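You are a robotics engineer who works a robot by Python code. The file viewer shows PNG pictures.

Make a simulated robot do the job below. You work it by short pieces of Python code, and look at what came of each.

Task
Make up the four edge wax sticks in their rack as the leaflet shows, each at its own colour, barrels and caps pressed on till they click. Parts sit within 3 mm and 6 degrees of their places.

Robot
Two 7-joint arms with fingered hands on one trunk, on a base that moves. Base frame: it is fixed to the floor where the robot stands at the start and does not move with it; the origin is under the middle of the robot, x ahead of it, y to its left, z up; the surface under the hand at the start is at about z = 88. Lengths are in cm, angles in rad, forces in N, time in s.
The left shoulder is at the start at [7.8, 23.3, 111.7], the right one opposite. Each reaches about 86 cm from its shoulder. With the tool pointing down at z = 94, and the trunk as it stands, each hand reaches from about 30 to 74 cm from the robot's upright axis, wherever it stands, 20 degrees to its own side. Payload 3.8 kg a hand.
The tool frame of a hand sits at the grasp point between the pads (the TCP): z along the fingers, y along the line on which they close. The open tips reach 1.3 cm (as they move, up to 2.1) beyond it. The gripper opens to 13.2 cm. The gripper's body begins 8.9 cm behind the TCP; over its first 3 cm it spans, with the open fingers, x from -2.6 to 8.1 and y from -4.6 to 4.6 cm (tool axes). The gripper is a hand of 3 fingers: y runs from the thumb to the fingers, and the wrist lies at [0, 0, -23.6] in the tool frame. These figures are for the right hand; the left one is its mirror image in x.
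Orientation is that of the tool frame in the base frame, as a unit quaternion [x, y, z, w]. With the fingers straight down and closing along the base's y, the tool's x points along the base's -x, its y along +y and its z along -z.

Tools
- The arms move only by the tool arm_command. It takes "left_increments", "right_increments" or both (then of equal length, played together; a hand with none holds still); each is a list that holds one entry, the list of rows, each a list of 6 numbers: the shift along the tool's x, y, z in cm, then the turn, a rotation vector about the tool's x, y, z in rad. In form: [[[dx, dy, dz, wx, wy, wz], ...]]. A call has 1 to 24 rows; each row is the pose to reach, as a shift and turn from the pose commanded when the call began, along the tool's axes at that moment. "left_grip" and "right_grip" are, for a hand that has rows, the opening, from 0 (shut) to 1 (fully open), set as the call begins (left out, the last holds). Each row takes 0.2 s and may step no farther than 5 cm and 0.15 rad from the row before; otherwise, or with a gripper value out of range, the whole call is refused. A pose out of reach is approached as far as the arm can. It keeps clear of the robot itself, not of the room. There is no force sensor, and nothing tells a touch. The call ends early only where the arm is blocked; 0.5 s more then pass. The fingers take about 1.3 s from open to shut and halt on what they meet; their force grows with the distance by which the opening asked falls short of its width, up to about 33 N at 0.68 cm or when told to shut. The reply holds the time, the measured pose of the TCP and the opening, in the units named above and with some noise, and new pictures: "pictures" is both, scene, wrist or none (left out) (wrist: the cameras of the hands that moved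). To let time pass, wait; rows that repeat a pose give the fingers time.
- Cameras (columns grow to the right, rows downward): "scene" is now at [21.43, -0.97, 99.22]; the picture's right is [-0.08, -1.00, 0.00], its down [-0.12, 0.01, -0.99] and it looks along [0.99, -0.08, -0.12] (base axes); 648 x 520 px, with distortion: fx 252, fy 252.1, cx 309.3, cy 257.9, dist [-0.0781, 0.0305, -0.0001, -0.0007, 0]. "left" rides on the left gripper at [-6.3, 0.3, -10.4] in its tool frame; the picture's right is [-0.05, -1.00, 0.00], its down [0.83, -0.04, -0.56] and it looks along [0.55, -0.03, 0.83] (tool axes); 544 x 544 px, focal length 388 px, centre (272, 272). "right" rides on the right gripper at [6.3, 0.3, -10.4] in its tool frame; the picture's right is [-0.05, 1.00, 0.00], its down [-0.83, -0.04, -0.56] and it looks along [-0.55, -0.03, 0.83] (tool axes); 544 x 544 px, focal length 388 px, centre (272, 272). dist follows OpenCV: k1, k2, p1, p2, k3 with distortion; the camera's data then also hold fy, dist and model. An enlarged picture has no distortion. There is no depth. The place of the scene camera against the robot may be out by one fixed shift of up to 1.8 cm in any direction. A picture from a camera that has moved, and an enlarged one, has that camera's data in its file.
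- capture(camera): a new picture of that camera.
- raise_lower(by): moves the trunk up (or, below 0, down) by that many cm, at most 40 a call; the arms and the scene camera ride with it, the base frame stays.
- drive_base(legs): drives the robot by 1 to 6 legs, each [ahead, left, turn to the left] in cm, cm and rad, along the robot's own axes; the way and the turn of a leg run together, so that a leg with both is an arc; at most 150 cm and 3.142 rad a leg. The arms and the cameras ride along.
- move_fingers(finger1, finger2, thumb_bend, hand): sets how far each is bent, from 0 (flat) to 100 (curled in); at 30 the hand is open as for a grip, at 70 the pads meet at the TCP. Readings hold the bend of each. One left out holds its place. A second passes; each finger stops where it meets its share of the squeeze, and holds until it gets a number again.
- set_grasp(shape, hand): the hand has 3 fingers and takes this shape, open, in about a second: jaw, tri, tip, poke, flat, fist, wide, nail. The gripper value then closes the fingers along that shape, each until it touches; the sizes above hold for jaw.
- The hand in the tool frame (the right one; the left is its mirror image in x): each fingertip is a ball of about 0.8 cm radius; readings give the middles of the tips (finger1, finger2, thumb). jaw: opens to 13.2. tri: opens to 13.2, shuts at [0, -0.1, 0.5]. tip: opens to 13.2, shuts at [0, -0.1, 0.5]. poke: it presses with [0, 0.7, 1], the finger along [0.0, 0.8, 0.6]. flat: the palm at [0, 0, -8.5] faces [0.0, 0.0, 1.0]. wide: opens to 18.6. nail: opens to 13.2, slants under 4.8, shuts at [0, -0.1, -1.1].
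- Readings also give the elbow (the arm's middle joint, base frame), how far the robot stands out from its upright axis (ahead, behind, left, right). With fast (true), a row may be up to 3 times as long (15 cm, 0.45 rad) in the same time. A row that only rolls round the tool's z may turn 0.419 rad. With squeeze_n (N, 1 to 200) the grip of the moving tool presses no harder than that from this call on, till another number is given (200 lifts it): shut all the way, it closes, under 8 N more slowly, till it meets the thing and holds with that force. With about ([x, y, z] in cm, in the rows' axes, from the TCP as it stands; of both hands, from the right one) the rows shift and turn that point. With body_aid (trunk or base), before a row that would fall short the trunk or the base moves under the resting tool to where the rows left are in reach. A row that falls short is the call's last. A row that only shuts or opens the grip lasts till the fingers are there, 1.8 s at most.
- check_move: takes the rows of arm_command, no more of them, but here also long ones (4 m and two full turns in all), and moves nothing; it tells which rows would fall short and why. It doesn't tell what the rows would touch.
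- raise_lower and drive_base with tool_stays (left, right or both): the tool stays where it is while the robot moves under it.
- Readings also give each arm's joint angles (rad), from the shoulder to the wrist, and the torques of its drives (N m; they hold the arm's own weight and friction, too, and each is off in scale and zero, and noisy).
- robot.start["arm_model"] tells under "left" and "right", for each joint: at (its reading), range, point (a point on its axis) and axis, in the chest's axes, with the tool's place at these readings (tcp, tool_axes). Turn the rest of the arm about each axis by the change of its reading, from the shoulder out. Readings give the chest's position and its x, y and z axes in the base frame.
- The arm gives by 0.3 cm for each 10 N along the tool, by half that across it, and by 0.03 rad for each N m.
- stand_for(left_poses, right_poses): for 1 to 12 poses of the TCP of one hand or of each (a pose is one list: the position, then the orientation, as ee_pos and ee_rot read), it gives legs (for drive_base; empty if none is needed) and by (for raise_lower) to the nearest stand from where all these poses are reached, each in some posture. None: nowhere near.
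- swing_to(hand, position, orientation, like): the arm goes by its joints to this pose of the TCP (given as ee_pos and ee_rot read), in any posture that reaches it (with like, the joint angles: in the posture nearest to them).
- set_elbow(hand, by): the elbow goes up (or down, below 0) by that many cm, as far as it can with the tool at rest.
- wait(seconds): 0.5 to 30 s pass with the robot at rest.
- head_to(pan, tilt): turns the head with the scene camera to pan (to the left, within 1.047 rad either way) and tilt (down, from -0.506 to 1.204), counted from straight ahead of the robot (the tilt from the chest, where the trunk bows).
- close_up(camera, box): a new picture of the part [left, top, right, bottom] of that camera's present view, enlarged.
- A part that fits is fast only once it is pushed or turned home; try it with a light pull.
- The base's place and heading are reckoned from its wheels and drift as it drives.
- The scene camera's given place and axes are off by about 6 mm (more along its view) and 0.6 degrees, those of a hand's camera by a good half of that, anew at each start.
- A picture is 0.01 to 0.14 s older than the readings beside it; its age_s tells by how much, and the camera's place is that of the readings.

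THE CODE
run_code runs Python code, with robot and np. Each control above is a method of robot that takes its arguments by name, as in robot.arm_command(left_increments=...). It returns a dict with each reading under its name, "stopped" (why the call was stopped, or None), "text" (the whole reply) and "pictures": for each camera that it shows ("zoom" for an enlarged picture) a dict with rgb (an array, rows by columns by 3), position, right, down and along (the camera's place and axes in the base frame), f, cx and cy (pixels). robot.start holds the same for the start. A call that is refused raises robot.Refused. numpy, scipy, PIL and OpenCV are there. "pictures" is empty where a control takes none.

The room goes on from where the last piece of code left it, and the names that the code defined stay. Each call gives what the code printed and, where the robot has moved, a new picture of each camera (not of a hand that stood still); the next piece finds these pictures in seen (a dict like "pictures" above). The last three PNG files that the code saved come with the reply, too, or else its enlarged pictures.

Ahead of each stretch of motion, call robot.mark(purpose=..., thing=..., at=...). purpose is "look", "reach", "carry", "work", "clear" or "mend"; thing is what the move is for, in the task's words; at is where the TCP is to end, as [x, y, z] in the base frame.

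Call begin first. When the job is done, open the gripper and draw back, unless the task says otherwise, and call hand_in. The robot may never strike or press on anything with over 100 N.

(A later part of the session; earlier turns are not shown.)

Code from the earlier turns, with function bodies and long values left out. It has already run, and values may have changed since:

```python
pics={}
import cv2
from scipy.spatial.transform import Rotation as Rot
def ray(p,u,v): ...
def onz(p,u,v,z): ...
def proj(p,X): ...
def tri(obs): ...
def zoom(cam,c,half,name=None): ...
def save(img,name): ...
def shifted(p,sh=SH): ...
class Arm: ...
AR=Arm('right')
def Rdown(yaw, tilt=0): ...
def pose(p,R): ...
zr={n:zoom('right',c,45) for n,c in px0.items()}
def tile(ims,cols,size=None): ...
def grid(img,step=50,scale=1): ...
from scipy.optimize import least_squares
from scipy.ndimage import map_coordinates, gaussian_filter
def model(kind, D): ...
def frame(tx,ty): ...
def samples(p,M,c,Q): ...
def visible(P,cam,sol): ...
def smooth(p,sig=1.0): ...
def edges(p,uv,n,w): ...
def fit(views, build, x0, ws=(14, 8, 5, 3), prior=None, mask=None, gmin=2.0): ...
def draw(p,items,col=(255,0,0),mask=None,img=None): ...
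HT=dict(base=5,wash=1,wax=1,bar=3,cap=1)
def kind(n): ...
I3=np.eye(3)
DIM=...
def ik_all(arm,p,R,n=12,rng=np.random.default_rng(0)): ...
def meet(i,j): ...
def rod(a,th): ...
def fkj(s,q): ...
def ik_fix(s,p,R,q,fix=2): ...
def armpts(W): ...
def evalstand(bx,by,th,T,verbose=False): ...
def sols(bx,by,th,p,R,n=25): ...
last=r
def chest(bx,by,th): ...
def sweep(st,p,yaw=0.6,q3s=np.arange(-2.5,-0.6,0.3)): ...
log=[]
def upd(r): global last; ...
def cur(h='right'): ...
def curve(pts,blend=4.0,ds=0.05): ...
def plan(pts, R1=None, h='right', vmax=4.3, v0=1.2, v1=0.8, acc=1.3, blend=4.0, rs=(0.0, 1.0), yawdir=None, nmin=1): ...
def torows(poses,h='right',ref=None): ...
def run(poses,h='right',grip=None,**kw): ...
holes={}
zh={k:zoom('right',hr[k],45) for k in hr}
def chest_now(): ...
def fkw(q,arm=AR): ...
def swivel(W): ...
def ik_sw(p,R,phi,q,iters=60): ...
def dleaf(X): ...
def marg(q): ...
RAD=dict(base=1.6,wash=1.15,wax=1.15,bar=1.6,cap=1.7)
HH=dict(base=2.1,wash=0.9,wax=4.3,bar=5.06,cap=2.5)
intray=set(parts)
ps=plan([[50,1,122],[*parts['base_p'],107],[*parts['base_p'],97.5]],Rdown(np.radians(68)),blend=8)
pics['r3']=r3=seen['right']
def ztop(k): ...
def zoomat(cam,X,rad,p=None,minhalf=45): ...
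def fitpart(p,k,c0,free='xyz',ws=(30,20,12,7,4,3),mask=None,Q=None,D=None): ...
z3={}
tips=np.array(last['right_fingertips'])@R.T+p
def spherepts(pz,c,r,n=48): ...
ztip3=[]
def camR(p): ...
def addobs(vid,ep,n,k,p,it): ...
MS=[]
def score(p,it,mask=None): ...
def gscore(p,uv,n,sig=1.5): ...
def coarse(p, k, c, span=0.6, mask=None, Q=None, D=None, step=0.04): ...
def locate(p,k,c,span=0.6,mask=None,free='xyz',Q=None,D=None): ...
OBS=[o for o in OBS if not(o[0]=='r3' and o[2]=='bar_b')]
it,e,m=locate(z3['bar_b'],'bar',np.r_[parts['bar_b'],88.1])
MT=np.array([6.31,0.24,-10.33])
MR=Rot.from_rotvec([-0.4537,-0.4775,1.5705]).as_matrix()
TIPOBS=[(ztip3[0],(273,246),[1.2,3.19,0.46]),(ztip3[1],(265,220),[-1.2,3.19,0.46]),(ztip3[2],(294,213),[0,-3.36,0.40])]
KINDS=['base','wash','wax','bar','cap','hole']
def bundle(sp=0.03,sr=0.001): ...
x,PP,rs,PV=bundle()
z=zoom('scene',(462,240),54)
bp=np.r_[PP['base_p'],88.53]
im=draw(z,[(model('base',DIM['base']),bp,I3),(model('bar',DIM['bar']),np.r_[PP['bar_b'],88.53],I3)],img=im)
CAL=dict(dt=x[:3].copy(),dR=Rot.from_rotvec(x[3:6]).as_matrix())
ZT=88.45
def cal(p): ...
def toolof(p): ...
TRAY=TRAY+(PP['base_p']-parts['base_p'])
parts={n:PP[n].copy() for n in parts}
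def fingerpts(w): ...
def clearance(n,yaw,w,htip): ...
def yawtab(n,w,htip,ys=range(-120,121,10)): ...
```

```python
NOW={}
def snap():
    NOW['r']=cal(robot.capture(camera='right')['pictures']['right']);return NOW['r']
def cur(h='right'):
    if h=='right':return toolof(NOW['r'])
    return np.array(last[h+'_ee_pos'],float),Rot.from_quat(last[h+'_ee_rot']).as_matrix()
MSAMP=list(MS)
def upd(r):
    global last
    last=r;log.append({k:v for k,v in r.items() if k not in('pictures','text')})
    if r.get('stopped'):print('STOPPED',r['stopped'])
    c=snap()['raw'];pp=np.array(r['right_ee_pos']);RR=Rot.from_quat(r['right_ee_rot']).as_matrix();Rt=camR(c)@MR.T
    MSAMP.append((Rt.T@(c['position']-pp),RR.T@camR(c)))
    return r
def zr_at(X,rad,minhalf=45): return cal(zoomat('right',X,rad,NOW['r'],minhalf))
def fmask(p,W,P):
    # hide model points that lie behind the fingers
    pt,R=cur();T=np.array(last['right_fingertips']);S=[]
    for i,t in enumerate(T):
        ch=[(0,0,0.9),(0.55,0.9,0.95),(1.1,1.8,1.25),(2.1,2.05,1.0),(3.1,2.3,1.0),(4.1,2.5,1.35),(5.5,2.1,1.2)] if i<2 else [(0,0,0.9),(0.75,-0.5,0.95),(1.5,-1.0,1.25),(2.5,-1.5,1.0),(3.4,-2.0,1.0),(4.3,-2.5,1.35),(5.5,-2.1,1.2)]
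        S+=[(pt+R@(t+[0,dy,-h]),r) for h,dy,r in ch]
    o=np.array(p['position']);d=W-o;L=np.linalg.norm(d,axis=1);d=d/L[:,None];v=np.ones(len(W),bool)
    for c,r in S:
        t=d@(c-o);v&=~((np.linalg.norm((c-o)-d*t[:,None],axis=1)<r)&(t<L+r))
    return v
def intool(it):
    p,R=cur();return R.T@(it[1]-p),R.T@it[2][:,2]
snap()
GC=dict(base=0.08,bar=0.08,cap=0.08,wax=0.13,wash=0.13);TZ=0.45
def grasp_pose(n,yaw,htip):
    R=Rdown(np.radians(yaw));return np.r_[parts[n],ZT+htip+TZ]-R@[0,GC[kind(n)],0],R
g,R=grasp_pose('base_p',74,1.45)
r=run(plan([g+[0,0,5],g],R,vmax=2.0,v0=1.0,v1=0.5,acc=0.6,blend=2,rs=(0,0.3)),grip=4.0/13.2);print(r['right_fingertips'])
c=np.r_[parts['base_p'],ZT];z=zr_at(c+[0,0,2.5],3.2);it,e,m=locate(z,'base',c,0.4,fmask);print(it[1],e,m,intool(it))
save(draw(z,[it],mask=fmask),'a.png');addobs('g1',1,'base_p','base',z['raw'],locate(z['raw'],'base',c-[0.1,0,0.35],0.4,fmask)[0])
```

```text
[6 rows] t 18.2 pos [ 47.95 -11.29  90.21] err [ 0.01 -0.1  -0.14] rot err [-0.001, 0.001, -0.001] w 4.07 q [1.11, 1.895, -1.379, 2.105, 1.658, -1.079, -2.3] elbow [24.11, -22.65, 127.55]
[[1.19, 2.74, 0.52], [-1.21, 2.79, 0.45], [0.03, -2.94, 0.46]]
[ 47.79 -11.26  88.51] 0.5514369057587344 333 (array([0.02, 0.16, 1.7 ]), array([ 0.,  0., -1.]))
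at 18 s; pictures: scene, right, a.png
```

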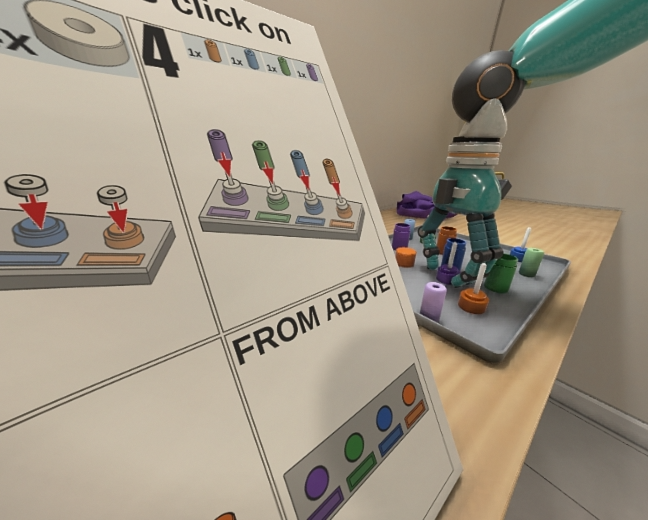

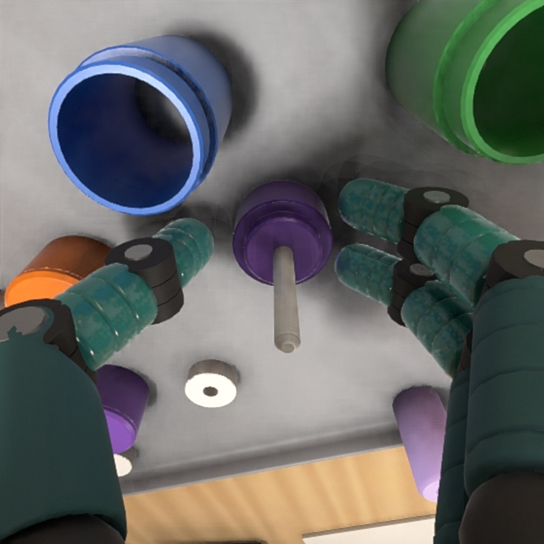

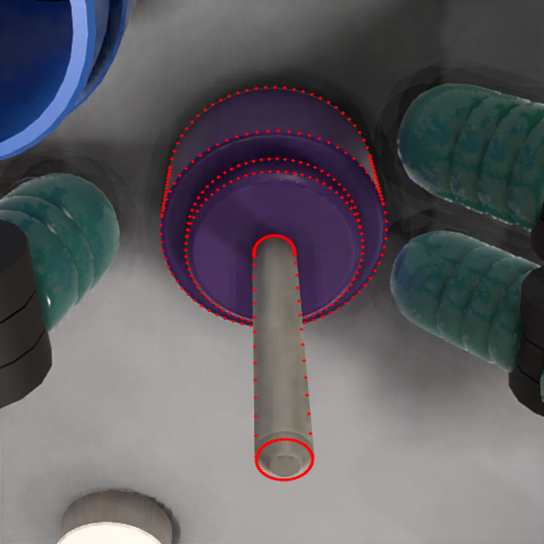

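```python
zg1=z
def close(n=12,dz=0.0):
    rows=[[0,0,dz,0,0,0]]*(4 if dz else 1)
    r=upd(robot.arm_command(right_increments=[rows],right_grip=0.0,squeeze_n=n));print('closed t',r['t'],'w',r['right_grip_width'],r['right_fingertips'],r['right_bend'],cur()[0]);return r
def held(k,guess,span=0.4,Rt=None,show='a.png'):
    # pose of the held part in the tool frame: bottom centre and axis
    p,R=cur();c=p+R@np.array(guess);z=zr_at(c+[0,0,ztop(k)*0.45],max(2.0,ztop(k)*0.55))
    it,e,m=locate(z,k,c,span,fmask,'all');b,a=intool(it)
    print('held',k,'bottom',b,'axis',np.round(a,3).tolist(),'e %.2f n %d'%(e,m))
    if show:save(draw(z,[it],mask=fmask),show)
    return b,a,z,it
close(12,-0.15)
b,a,z,it=held('base',[0,0.08,1.85])
# refine the base's sizes from the two close views
def model(kind,D):
    if kind=='base':
        R,H,r2,H2,rs,Hs=D
        return [(R,0.03),(R,H-0.05),(r2,H),(r2,H2-0.04),(rs,H2),(rs,Hs-0.2),(0.135,Hs)],[(R,0.1,H-0.1),(rs,H2,Hs-0.25)],[(0,R,0,H-0.05),(0,r2,H-0.05,H2-0.04),(0,rs,H2-0.04,Hs-0.2),(0,0.2,Hs-0.2,Hs-0.1),(0,0.135,Hs-0.1,Hs)]
    if kind=='wash':
        R,H,ri=D
        return [(R,0.02),(R,H-0.02),(ri,H)],[(R,0.05,H-0.05)],[(ri,R,0,H-0.02)]
    if kind=='wax':
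        R,H,ri,rt=D
        return [(R,0.05),(rt,H),(ri,H-0.08)],[(R,0.1,H-0.2)],[(ri,R,0,H-0.15),(ri+0.1,rt,H-0.15,H)]
    if kind=='bar':
        R,H,r2,H2,ri=D
        return [(R,0.03),(R,H-0.04),(r2,H2-0.04),(ri,H2)],[(R,0.1,H-0.1),(r2,H+0.05,H2-0.1)],[(ri,R,0,H-0.04),(ri,r2,H-0.04,H2-0.04)]
    if kind=='cap':
        R,H,rt=D
        return [(R,0.03),(R,H-(R-rt)),(rt,H)],[(R,0.1,H-0.2)],[(0,R,0,H-(R-rt)),(0,rt,0,H)]
    if kind=='hole':
        R,dep=D
        return [(R,0)],[],[]
ims=[]
for zz in (zg1,cal(z3['base_p'])):
    bb=lambda x:(model('base',np.r_[1.6,x[3:]]),x[:3],I3)
    x_,e,m=fit([zz],bb,np.r_[47.8,-11.25,88.5,1.7,1.22,2.1,0.28,6.2],ws=(10,7,5,3),prior=[.3,.3,.3,.1,.05,.1,.05,.3]);print(np.round(x_,3).tolist(),e);ims.append(draw(zz,[bb(x_)]))
save(tile(ims,2),'b.png')
```

```text
closed t 19.5 w 2.47 [[1.22, 2.11, 0.51], [-1.24, 2.09, 0.4], [-0.04, -1.98, 0.44]] [62.0, 62.0, 63.0] [ 48.02 -11.3   90.39]
held base bottom [-0.    0.12  1.81] axis [0.021, 0.017, -1.0] e 0.70 n 304
[47.789, -11.283, 88.593, 1.638, 1.212, 2.094, 0.295, 6.121] 0.3662237063696128
[47.876, -11.14, 88.617, 1.577, 1.215, 2.036, 0.297, 6.065] 0.36086548861316864
at 19 s; pictures: scene, right, a.png, b.png
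```

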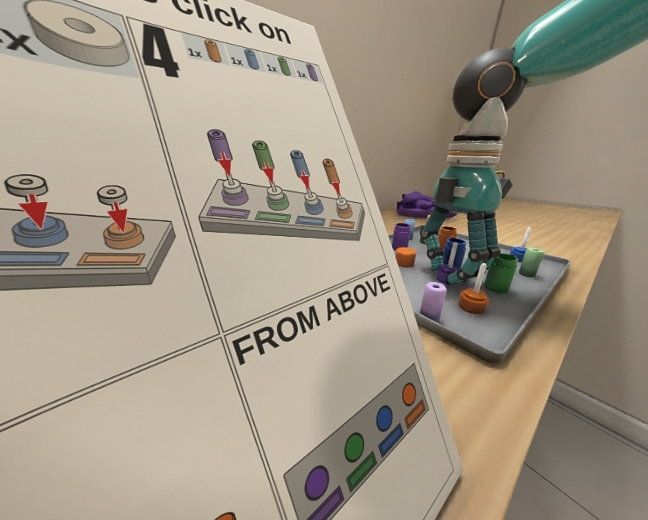

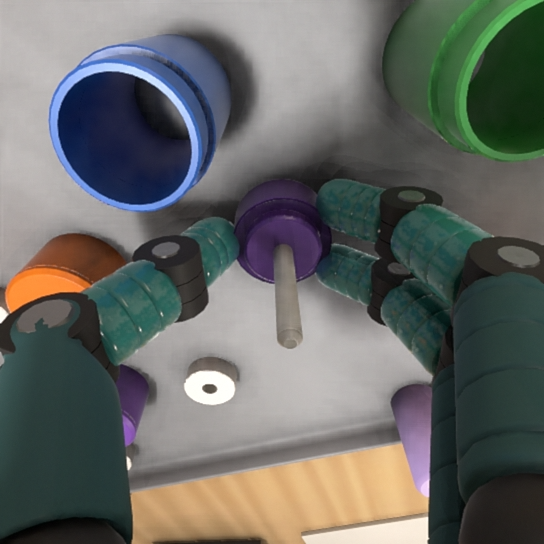

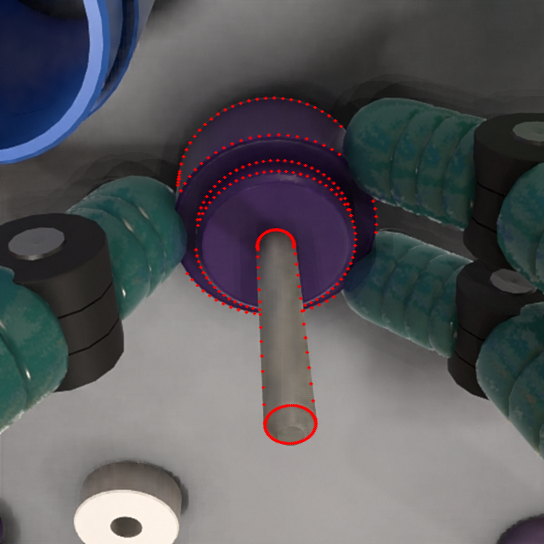

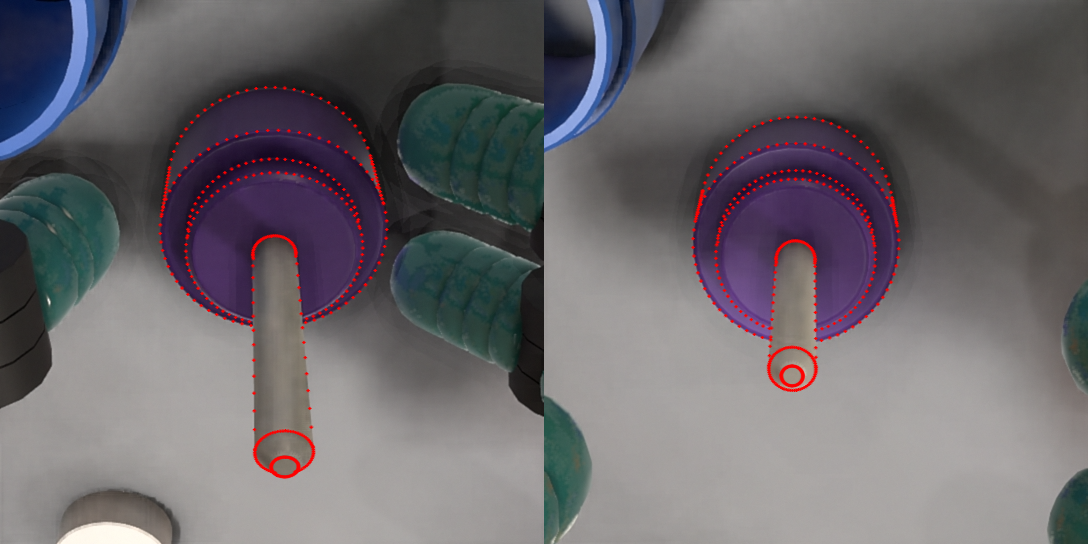

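```python
DIM['base']=[1.6,1.64,1.213,2.09,0.296,6.12]
def simpinv(q,poses,wr=20,sub=4,null=None,Wt=None):
    q=np.array(q,float);out=[];Wt=np.ones(7) if Wt is None else np.array(Wt)
    a0,b0,_,_=fkw(q)
    for p,R in poses:
        for s in range(sub):
            a,b,W,ax=fkw(q);e=np.r_[p-a,wr*Rot.from_matrix(R@b.T).as_rotvec()]/(sub-s)
            J=np.vstack([np.cross(ax,a-W).T,wr*ax.T]);Jw=J*Wt;dq=Wt*(Jw.T@np.linalg.solve(Jw@Jw.T+1e-3*np.eye(6),e))
            if null is not None:
                n=np.linalg.svd(J)[2][-1];dq+=n*(n@null(q))/sub
            q=q+dq
        out.append(q.copy())
    return out
qa=[1.995,1.101,-0.934,1.806,2.171,-2.012,-0.204];qb=[1.232,2.011,-1.3,2.142,1.798,-1.25,-2.251];qc=[1.11,1.895,-1.379,2.105,1.658,-1.079,-2.3]
print(simpinv(qa,ps)[-1],qb)
pc,Rc,_,_=fkw(qc);pb,Rb,_,_=fkw(qb)
pl=[(pb+(pc-pb)*t,Rc) for t in np.linspace(1/6,1,6)]
print(simpinv(qb,pl)[-1],qc)
for k in (0.02,0.05,0.1,0.2):
    mid=AR.rng.mean(1);nf=lambda q:-k*(q-mid)
    print(k,simpinv(qa,ps,null=nf)[-1],simpinv(qb,pl,null=nf)[-1])
p,R=cur();H=holes['p'].copy()
pts=[p+[0,0,8],[60,-3,100],[66,14,100],[H[0],H[1],98]]
pc_=plan(pts,Rdown(np.radians(75)),blend=[3,8,8]);print(len(pc_))
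for q in simpinv(last['right_joint angles'],pc_):
    a,b,W,_=fkw(q);print(a,q,'sw %.0f cl %.1f'%(np.degrees(swivel(W)),dleaf(armpts(W)).min()))
```

```text
[ 1.06  2.01 -1.14  2.14  1.82 -1.23 -2.26] [1.232, 2.011, -1.3, 2.142, 1.798, -1.25, -2.251]
[ 1.13  1.9  -1.4   2.11  1.66 -1.08 -2.3 ] [1.11, 1.895, -1.379, 2.105, 1.658, -1.079, -2.3]
0.02 [ 0.89  2.02 -0.98  2.13  1.84 -1.21 -2.26] [ 1.05  1.89 -1.31  2.1   1.66 -1.08 -2.3 ]
0.05 [ 0.73  2.03 -0.83  2.13  1.86 -1.19 -2.27] [ 0.94  1.89 -1.2   2.1   1.67 -1.09 -2.3 ]
0.1 [ 0.63  2.05 -0.73  2.12  1.87 -1.18 -2.28] [ 0.79  1.89 -1.04  2.1   1.67 -1.09 -2.3 ]
0.2 [ 0.01  1.42  0.33  2.08  1.54 -1.82 -2.19] [ 0.6   1.88 -0.84  2.09  1.68 -1.1  -2.3 ]
17
[ 48.02 -11.3   91.55] [ 1.13  1.92 -1.36  2.11  1.68 -1.11 -2.31] sw 63 cl 25.3
[ 48.02 -11.3   93.97] [ 1.16  1.95 -1.33  2.12  1.73 -1.17 -2.33] sw 65 cl 25.5
[ 48.49 -10.96  97.53] [ 1.22  1.97 -1.28  2.11  1.79 -1.27 -2.35] sw 69 cl 25.9
[51.61 -8.79 98.88] [ 1.27  1.86 -1.23  2.04  1.79 -1.36 -2.29] sw 73 cl 24.3
[54.99 -6.4  99.33] [ 1.31  1.73 -1.21  1.95  1.77 -1.42 -2.23] sw 77 cl 22.7
[58.   -3.57 99.69] [ 1.36  1.6  -1.2   1.87  1.75 -1.48 -2.18] sw 80 cl 21.4
[60.44 -0.21 99.91] [ 1.41  1.47 -1.2   1.8   1.72 -1.52 -2.12] sw 82 cl 20.0
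[ 62.26   3.52 100.  ] [ 1.45  1.36 -1.2   1.75  1.71 -1.55 -2.06] sw 84 cl 18.8
[ 63.66   7.43 100.  ] [ 1.49  1.25 -1.21  1.7   1.69 -1.57 -2.  ] sw 86 cl 17.5
[64.83 11.42 99.92] [ 1.52  1.13 -1.22  1.63  1.67 -1.58 -1.95] sw 87 cl 16.4
[65.71 15.48 99.72] [ 1.56  1.02 -1.24  1.57  1.66 -1.59 -1.9 ] sw 87 cl 15.2
[66.28 19.59 99.42] [ 1.59  0.91 -1.25  1.5   1.65 -1.59 -1.85] sw 88 cl 14.0
[66.58 23.72 99.02] [ 1.61  0.8  -1.26  1.43  1.63 -1.59 -1.82] sw 88 cl 12.7
[66.84 27.85 98.61] [ 1.64  0.69 -1.27  1.34  1.62 -1.58 -1.79] sw 88 cl 11.1
[67.04 31.11 98.28] [ 1.66  0.59 -1.28  1.25  1.62 -1.58 -1.79] sw 88 cl 9.5
[67.17 33.13 98.08] [ 1.68  0.53 -1.28  1.18  1.61 -1.58 -1.79] sw 88 cl 8.6
[67.22 33.9  98.  ] [ 1.68  0.5  -1.29  1.15  1.61 -1.58 -1.79] sw 88 cl 8.2
at 19 s; pictures: none, as the robot has not moved
```

```python
def handpts(a,R):
    P=[(0,0,0,2.8),(0,5.5,-4,2.0),(0,-5.5,-4,1.5),(0,0,-11,5.2),(6.5,0,-11,2.5),(0,0,-17,4.5),(0,0,-23.6,4.8)]
    P=np.array(P);return a+P[:,:3]@R.T,P[:,3]
def simswing(qa,qb,n=12,pr=True):
    out=[]
    for t in np.linspace(0,1,n):
        q=np.array(qa)*(1-t)+np.array(qb)*t;a,R,W,_=fkw(q);X,r=handpts(a,R)
        out.append((a,dleaf(armpts(W)).min(),(dleaf(X)-r).min()))
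        if pr:print(a,'tilt %.0f arm %.1f hand %.1f'%(np.degrees(np.arccos(-R[2,2])),out[-1][1],out[-1][2]))
    return out
def ik3(p,R,q3=-2.15,q=None):
    C,CRb=chest_now();q=np.array([2.0,0.8,q3,1.5,2.1,-1.2,-2.0] if q is None else q,float);q[2]=q3
    return ik_fix(AR,CRb.T@(np.array(p)-C),CRb.T@R,q)[0]
p,R=cur()
robot.mark(purpose='carry',thing='purple base',at=[float(H[0]),float(H[1]),91.6])
run(plan([p+[0,0,7.5]],vmax=3,v0=0.8,v1=1.2,acc=0.8))
Rk=Rdown(np.radians(75));tp=np.array([H[0],H[1],94.2]);qb=ik3(tp,Rk,-2.2);print(qb)
simswing(last['right_joint angles'],qb);
b,a,z,it=held('base',b)
```

```text
[5 rows] t 20.9 pos [ 47.94 -11.17  97.91] err [-0.08  0.13  0.02] rot err [0.0, -0.001, 0.002] w 2.37 q [1.204, 1.991, -1.255, 2.121, 1.806, -1.267, -2.356] elbow [21.42, -22.27, 129.69]
[ 2.09  0.39 -2.2   1.15  2.43 -1.04 -2.02]
[ 48.09 -11.02  97.95] tilt 1 arm 26.1 hand 19.8
[50.89 -7.01 96.07] tilt 6 arm 24.1 hand 17.5
[53.42 -2.72 94.58] tilt 11 arm 22.0 hand 15.1
[55.65  1.72 93.42] tilt 15 arm 19.9 hand 12.7
[57.57  6.19 92.57] tilt 18 arm 18.1 hand 11.3
[59.23 10.58 91.97] tilt 19 arm 16.7 hand 11.2
[60.69 14.82 91.6 ] tilt 19 arm 15.3 hand 11.8
[62.03 18.87 91.48] tilt 17 arm 14.0 hand 12.5
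[63.32 22.74 91.61] tilt 15 arm 13.1 hand 13.3
[64.62 26.47 92.07] tilt 11 arm 13.1 hand 13.7
[65.94 30.15 92.91] tilt 6 arm 13.9 hand 13.5
[67.22 33.9  94.2 ] tilt 1 arm 14.3 hand 13.0
Traceback (most recent call last):
  File "code32", line 19, in <module>
    b,a,z,it=held('base',b)
             ~~~~^^^^^^^^^^
  File "code30", line 7, in held
    p,R=cur();c=p+R@np.array(guess);z=zr_at(c+[0,0,ztop(k)*0.45],max(2.0,ztop(k)*0.55))
                                      ~~~~~^^^^^^^^^^^^^^^^^^^^^^^^^^^^^^^^^^^^^^^^^^^^
  File "code29", line 15, in zr_at
    def zr_at(X,rad,minhalf=45): return cal(zoomat('right',X,rad,NOW['r'],minhalf))
                                            ~~~~~~^^^^^^^^^^^^^^^^^^^^^^^^^^^^^^^^
  File "code23", line 8, in zoomat
    return zoom(cam,uv,max(minhalf,int(rad/dist*p['f']*1.15)))
                                   ~~~^^^^^^^^^^^^^^^^^^^^^^
TypeError: only length-1 arrays can be converted to Python scalars
at 21 s; pictures: scene, right
```

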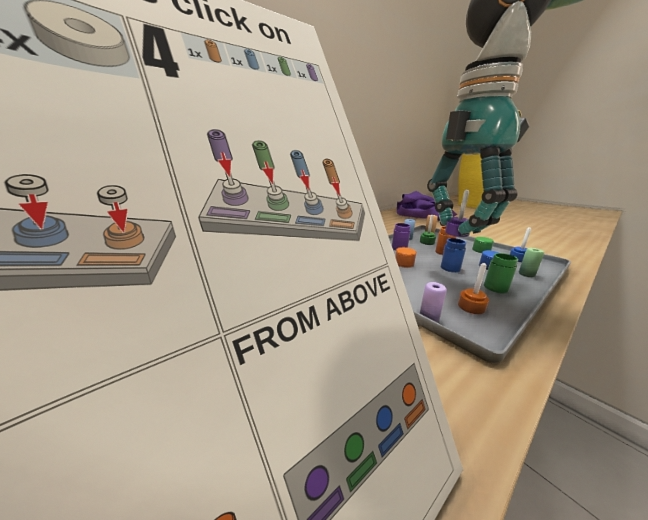

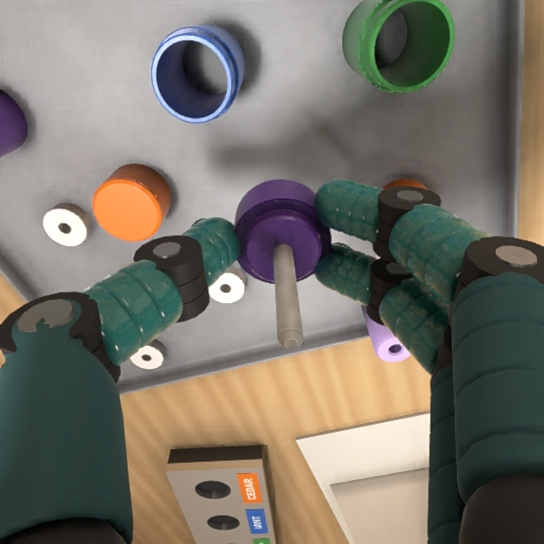

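```python
hb,ha,z,it=held('base',[0,0.12,1.81])
tp=np.array([H[0],H[1]-0.3,100.5]);qb=ik3(tp,Rk,-2.2);o=simswing(last['right_joint angles'],qb)
assert min(x_[0][2] for x_ in o)>95.3 and min(x_[1] for x_ in o)>12
r=upd(robot.swing_to(hand='right',position=[float(v) for v in tp],orientation=[float(v) for v in Rot.from_matrix(Rk).as_quat()],like=[float(v) for v in qb]))
print(r['t'],cur()[0],r['right_joint angles'],r['right_elbow'],r['chest position'])
pics['l4']=robot.capture(camera='left')['pictures']['left'];save(pics['l4']['rgb'],'b.png')
```

```text
held base bottom [0.01 0.11 1.78] axis [-0.003, 0.022, -1.0] e 0.47 n 345
[ 48.09 -11.02  97.95] tilt 1 arm 26.1 hand 19.8
[50.88 -7.01 96.44] tilt 6 arm 24.2 hand 17.4
[53.42 -2.73 95.37] tilt 11 arm 22.2 hand 15.0
[55.68  1.67 94.71] tilt 15 arm 20.1 hand 12.4
[57.66  6.1  94.39] tilt 18 arm 18.4 hand 10.7
[59.38 10.44 94.37] tilt 19 arm 17.2 hand 10.2
[60.9  14.64 94.63] tilt 19 arm 16.1 hand 11.0
[62.28 18.67 95.14] tilt 17 arm 15.3 hand 11.9
[63.59 22.51 95.94] tilt 15 arm 15.1 hand 12.5
[64.86 26.23 97.06] tilt 11 arm 15.8 hand 12.8
[66.09 29.89 98.57] tilt 6 arm 17.0 hand 12.7
[ 67.22  33.6  100.5 ] tilt 1 arm 17.9 hand 12.4
Traceback (most recent call last):
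  File "code33", line 3, in <module>
    assert min(x_[0][2] for x_ in o)>95.3 and min(x_[1] for x_ in o)>12
           ^^^^^^^^^^^^^^^^^^^^^^^^^^^^^^^^^^^^^^^^^^^^^^^^^^^^^^^^^^^^
AssertionError
at 21 s; pictures: a.png
```

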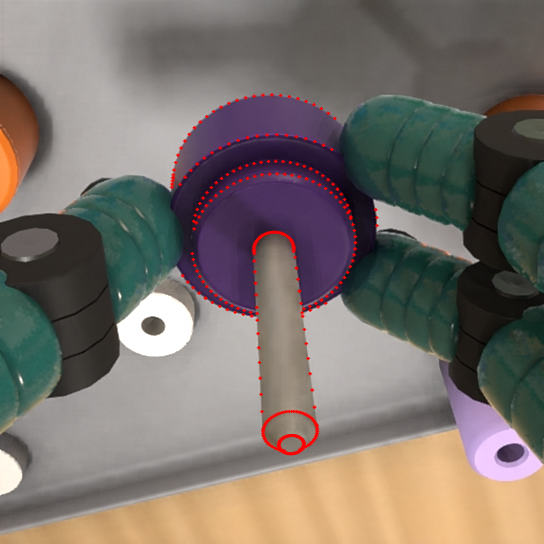

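```python
tp=np.array([H[0],H[1]-0.3,102.5]);qb=ik3(tp,Rk,-2.2);o=simswing(last['right_joint angles'],qb,pr=False)
print(min(x_[0][2] for x_ in o),min(x_[1] for x_ in o),min(x_[2] for x_ in o))
r=upd(robot.swing_to(hand='right',position=[float(v) for v in tp],orientation=[float(v) for v in Rot.from_matrix(Rk).as_quat()],like=[float(v) for v in qb]))
print(r['t'],cur()[0],r['right_joint angles'],qb,r['right_elbow'],r['chest position'])
pics['l4']=robot.capture(camera='left')['pictures']['left'];save(pics['l4']['rgb'],'b.png')
```

```text
94.91469465266911 15.784891105152989 10.009481981436165
24.4 [ 67.11  33.62 102.55] [2.15, 0.483, -2.058, 1.126, 2.368, -1.229, -2.004] [ 2.22  0.45 -2.2   1.14  2.51 -1.17 -2.07] [47.45, 12.91, 134.1] [11.67, 31.28, 118.25]
at 24 s; pictures: scene, right, b.png
```

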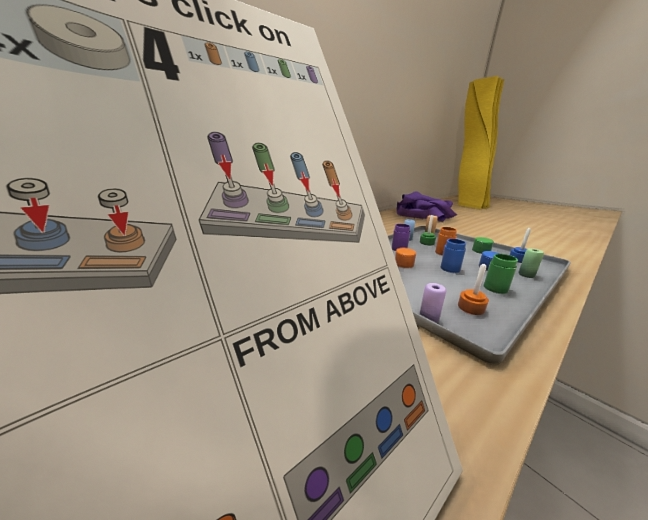

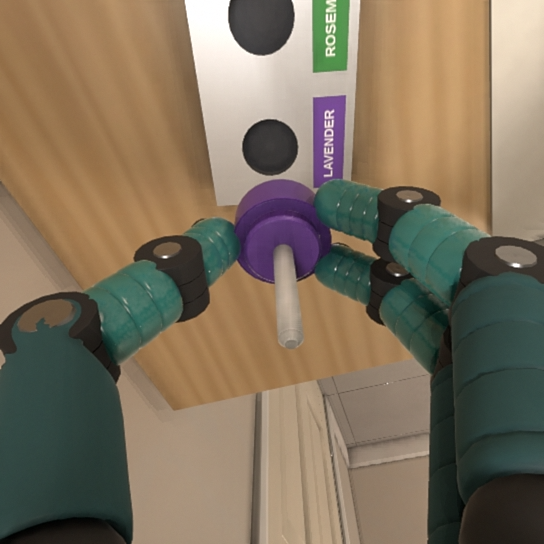

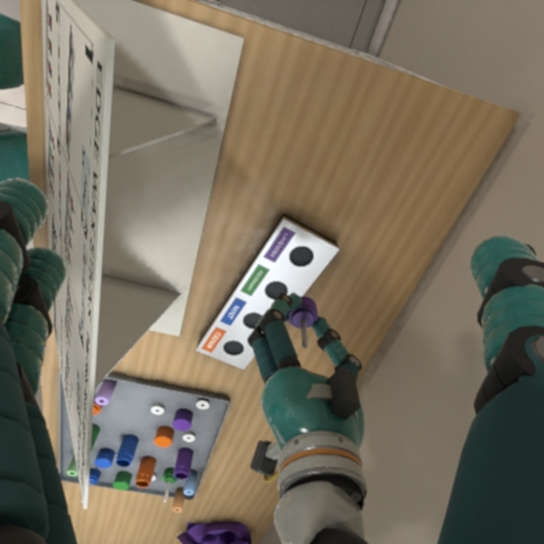

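```python
DIM['hole']=[1.66,0.65];HT['hole']=1
zp=zr_at(np.r_[H[:2],90.1],2.4);ims=[]
def fithole(views,c0,R0=1.66):
    bb=lambda x:(model('hole',[x[3],0]),x[:3],I3)
    return fit(views,bb,np.r_[c0,R0],ws=(10,6,4,3),prior=[1,1,1,0.5])
for k in 'obgp':
    zz=cal(zh[k]);c=coarse(zz,'hole',np.r_[holes[k][:2],90.2],0.8);it,e,m=fitpart(zz,'hole',c,'xyz',ws=(8,5,3));print(k,it[1],e)
    addobs('r2',1,'hole_'+k,'hole',zh[k],fitpart(zh[k],'hole',coarse(zh[k],'hole',np.r_[holes[k][:2],89.8],0.8),'xyz',ws=(8,5,3))[0])
it,e,m=locate(zp,'hole',np.r_[H[:2],90.2],0.8);print('now',it[1],e,m);ims.append(draw(zp,[it]))
addobs('h1',1,'hole_p','hole',zp['raw'],locate(zp['raw'],'hole',np.r_[H[:2],89.8],0.8)[0])
zg=zr_at(np.r_[holes['g'][:2],90.1],2.4);it,e,m=locate(zg,'hole',np.r_[holes['g'][:2],90.2],0.8);print('now g',it[1],e,m);ims.append(draw(zg,[it]))
addobs('h1',1,'hole_g','hole',zg['raw'],locate(zg['raw'],'hole',np.r_[holes['g'][:2],89.8],0.8)[0])
hb,ha,z,it=held('base',hb,show=None);ims.append(draw(z,[it],mask=fmask));save(tile(ims,3),'a.png')
# refit older base observations with the refined sizes
OBS=[o for o in OBS if o[3]!='base']
for n in('base_b','base_o','base_p','base_g'):addobs('r0',0,n,'base',zr[n],locate(zr[n],'base',np.r_[parts[n]-[0,-0.29],88.0],0.5)[0])
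addobs('r3',1,'base_p','base',z3['base_p'],locate(z3['base_p'],'base',[47.77,-11.19,88.2],0.3)[0])
addobs('g1',1,'base_p','base',zg1['raw'],locate(zg1['raw'],'base',[47.7,-11.3,88.2],0.3)[0])
xb,PP,rs,PV=bundle(0.06,0.002);print({k:np.round(v,3).tolist() for k,v in PV.items()});print({k:v for k,v in PP.items() if 'hole' in k})
print(np.array([m[0] for m in MSAMP]).mean(0),np.array([m[0] for m in MSAMP]).std(0))
```

```text
o [62.98 15.41 89.78] 0.1473801061584586
b [64.53 21.7  89.82] 0.1708481542363639
g [66.09 27.98 89.83] 0.12823709368211664
p [67.66 34.26 89.82] 0.16642172910345526
now [67.5  34.04 90.24] 0.33857798927898025 72
now g [65.95 27.77 90.23] 0.3385138022658353 46
held base bottom [0.01 0.11 1.78] axis [-0.002, 0.02, -1.0] e 0.58 n 359
code26:41: RuntimeWarning: invalid value encountered in log
  out.append(np.r_[(Y[:2]/Y[2]-Xc[:2]/Xc[2])/sg,(np.log(Y[2]/Xc[2])-x[11+KINDS.index(k)])/0.003])
dt(tool) [-0.06 -0.14 -0.32] [0.04 0.05 0.1 ] rot [-0.0041, 0.0035, -0.0017] odo [0.11 0.24] 0.0029 ztray [88.52 90.46] [0.11 0.15] scale [0.004, 0.0014, -0.0025, -0.0052, -0.002, -0.0134] cost 13.3 36
{'g1': [0.034, 0.078, -0.022, 0.0, -0.0, -0.0], 'h1': [-0.007, 0.0, -0.021, 0.0, 0.0, -0.0], 'r0': [-0.0, -0.001, -0.0, -0.0, 0.0, -0.0], 'r2': [0.014, -0.009, 0.029, 0.0, -0.001, 0.001], 'r3': [-0.046, -0.05, 0.014, 0.0, 0.001, -0.0]}
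{'hole_b': array([64.34, 21.59]), 'hole_g': array([65.91, 27.79]), 'hole_o': array([62.78, 15.4 ]), 'hole_p': array([67.48, 33.98])}
[  6.41   0.25 -10.31] [0.09 0.11 0.03]
at 24 s; pictures: a.png
```

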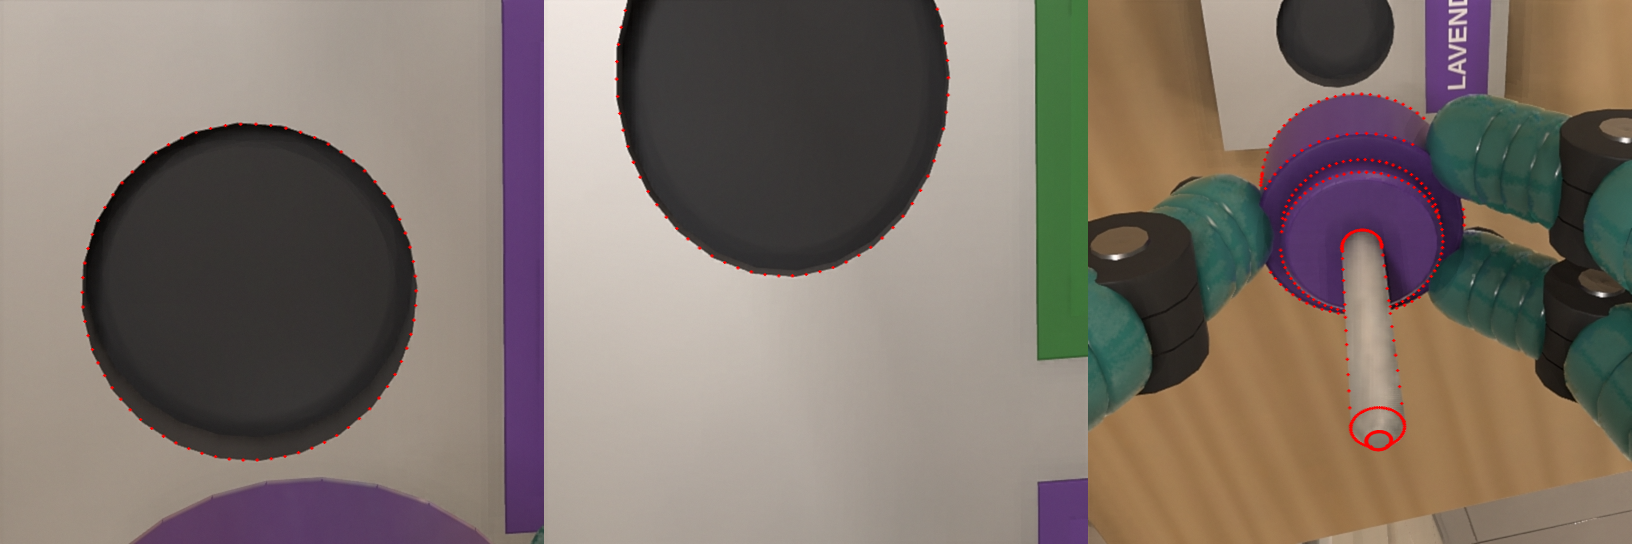

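```python
DIM['hole']=[1.638,0.65];ZR=90.45
holes={k:np.r_[PP['hole_'+k],ZR] for k in 'obgp'}
def place_pose(bottom,hb,ha,yaw=None,level=1.0):
    R=cur()[1] if yaw is None else Rdown(np.radians(yaw));ax=R@ha;v=np.cross(ax,[0,0,1.]);R=Rot.from_rotvec(v*level).as_matrix()@R
    return np.array(bottom)-R@hb,R
g,Rg=place_pose(holes['p']+[0,0,0.7],hb,ha,75)
run(plan([g+[0,0,3],g],Rg,vmax=3,v0=1.2,v1=0.4,acc=0.8,blend=2,rs=(0,0.6)))
def occl(it,rr=None):
    # mask out points hidden by a held part
    def m(p,W,P):
        M,c,Q=it;sol=[(0,ro+0.06,z0-0.04,z1+0.04) if ri==0 or rr else (ri,ro+0.06,z0-0.04,z1+0.04) for ri,ro,z0,z1 in M[2]]
        return visible((W-c)@Q,Q.T@(np.array(p['position'])-c),sol)&fmask(p,W,P)
    return m
hb,ha,z,it=held('base',hb,show=None);print('base bottom',it[1],it[2][:,2])
zp=zr_at(holes['p'],2.4);ih,e,m=fitpart(zp,'hole',holes['p'],'xy',ws=(14,8,5,3),mask=occl(it));print('hole',ih[1],e,m)
zg=zr_at(holes['g'],2.4);ig,e,m=locate(zg,'hole',holes['g'],0.4);print('green hole',ig[1],e,m,'-> purple',ig[1]+holes['p']-holes['g'])
L=robot.capture(camera='left')['pictures']['left'];zl_=zoomat('left',holes['p'],2,L)
save(tile([draw(zp,[ih],mask=occl(it)),draw(zg,[ig]),zl_['rgb']],3),'a.png')
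```

```text
[7 rows] t 26.1 pos [67.61 33.85 92.95] err [-0.02 -0.11  0.02] rot err [-0.001, -0.0, 0.004] w 2.35 q [1.984, 0.41, -2.065, 1.08, 2.29, -1.112, -2.0] elbow [49.0, 13.62, 128.12]
held base bottom [0.03 0.09 1.74] axis [0.007, 0.012, -1.0] e 0.41 n 366
base bottom [67.48 33.85 91.21] [ 0.01 -0.01  1.  ]
hole [67.44 33.9  90.45] 0.3888208558021855 24
green hole [65.9  27.72 90.46] 0.39959473931115597 38 -> purple [67.47 33.91 90.46]
at 26 s; pictures: scene, right, a.png
```

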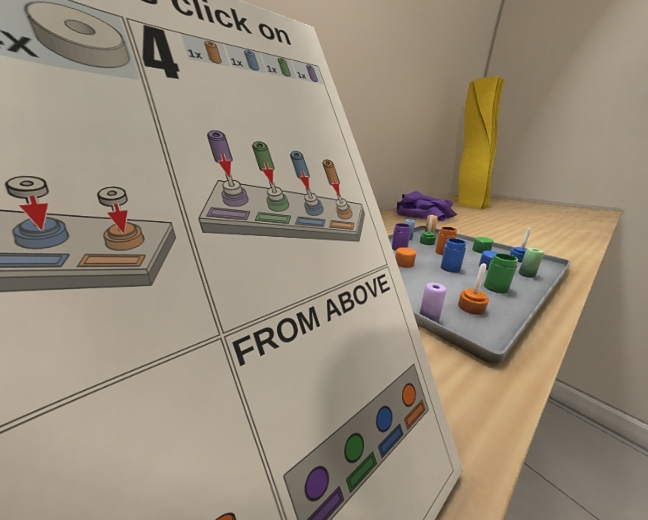

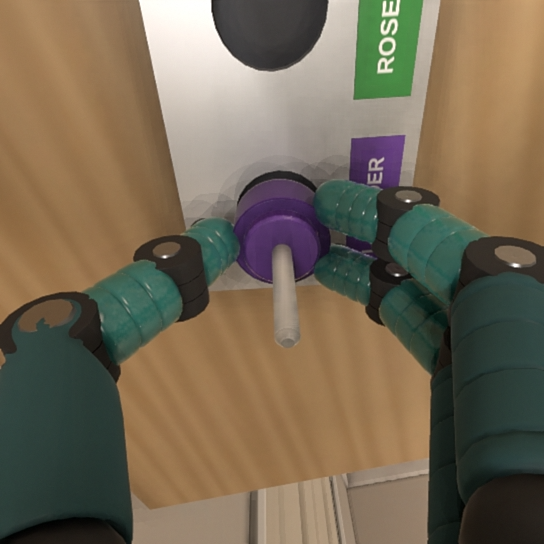

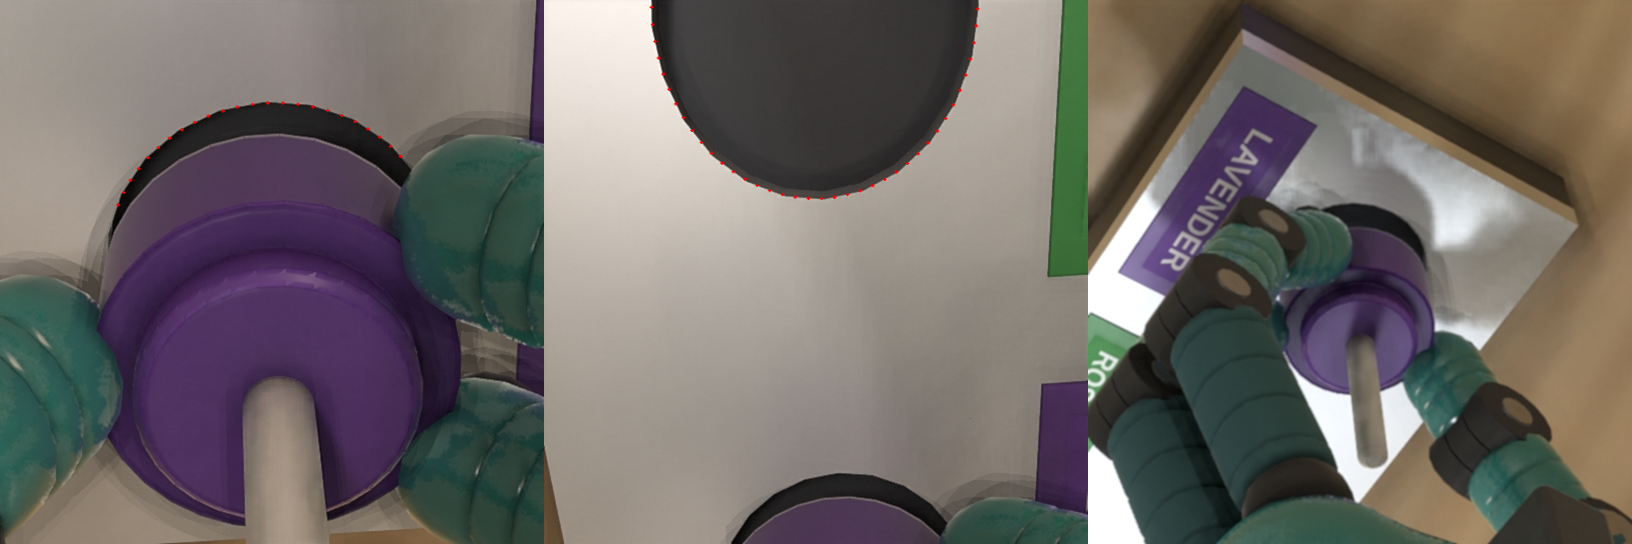

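```python
for m_ in MSAMP:print(m_[0],np.round(Rot.from_matrix(m_[1]@MR.T).as_rotvec(),4).tolist())
def step(d,n=None,hold=0,R1=None,**kw):
    p,R=cur();d=np.array(d,float);n=n or max(2,int(np.ceil(np.linalg.norm(d)/0.35)))
    R1=R if R1 is None else R1;rv=Rot.from_matrix(R1@R.T).as_rotvec();ps=[]
    for t in np.linspace(1/n,1,n):
        f=min(1,t*2);ps.append((p+np.r_[d[:2]*f,d[2]*t],Rot.from_rotvec(rv*f).as_matrix()@R))
    return run(ps+[ps[-1]]*hold,**kw)
step([-0.03,0.05,-1.08],4)
hb2,ha2,z,it=held('base',hb,show=None);print('base bottom',it[1],it[2][:,2])
zp=zr_at(holes['p'],2.4)
zg=zr_at(holes['g'],2.4);ig,e,m=locate(zg,'hole',holes['g'],0.4);print('green hole',ig[1],e,m,'-> purple',ig[1]+holes['p']-holes['g'])
L=robot.capture(camera='left')['pictures']['left'];zl_=zoomat('left',holes['p'],2,L)
save(tile([zp['rgb'],draw(z,[it]),zl_['rgb']],3),'a.png')
```

```text
[  6.27   0.18 -10.35] [0.0031, 0.0007, -0.0001]
[  6.3    0.16 -10.25] [-0.0022, 0.0001, -0.0016]
[  6.38   0.26 -10.32] [-0.0008, -0.0009, 0.0016]
[  6.4    0.29 -10.34] [-0.0004, 0.0007, 0.0021]
[  6.5    0.09 -10.27] [0.0001, 0.0022, 0.004]
[  6.45   0.36 -10.32] [0.0008, 0.0017, 0.0022]
[  6.53   0.42 -10.34] [0.0009, 0.0015, -0.0016]
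[  6.34   0.27 -10.37] [-0.0024, 0.002, -0.0001]
[4 rows] t 27.2 pos [67.82 33.91 91.84] err [ 0.25  0.01 -0.02] rot err [-0.001, -0.002, -0.001] w 2.35 q [1.965, 0.401, -2.063, 1.075, 2.278, -1.098, -1.997] elbow [49.35, 13.74, 127.29]
held base bottom [0.03 0.09 1.74] axis [0.008, 0.012, -1.0] e 0.46 n 360
base bottom [67.7  33.91 90.11] [ 0.   -0.01  1.  ]
green hole [66.15 27.72 90.47] 0.34243352882782424 36 -> purple [67.71 33.91 90.47]
at 27 s; pictures: scene, right, a.png
```

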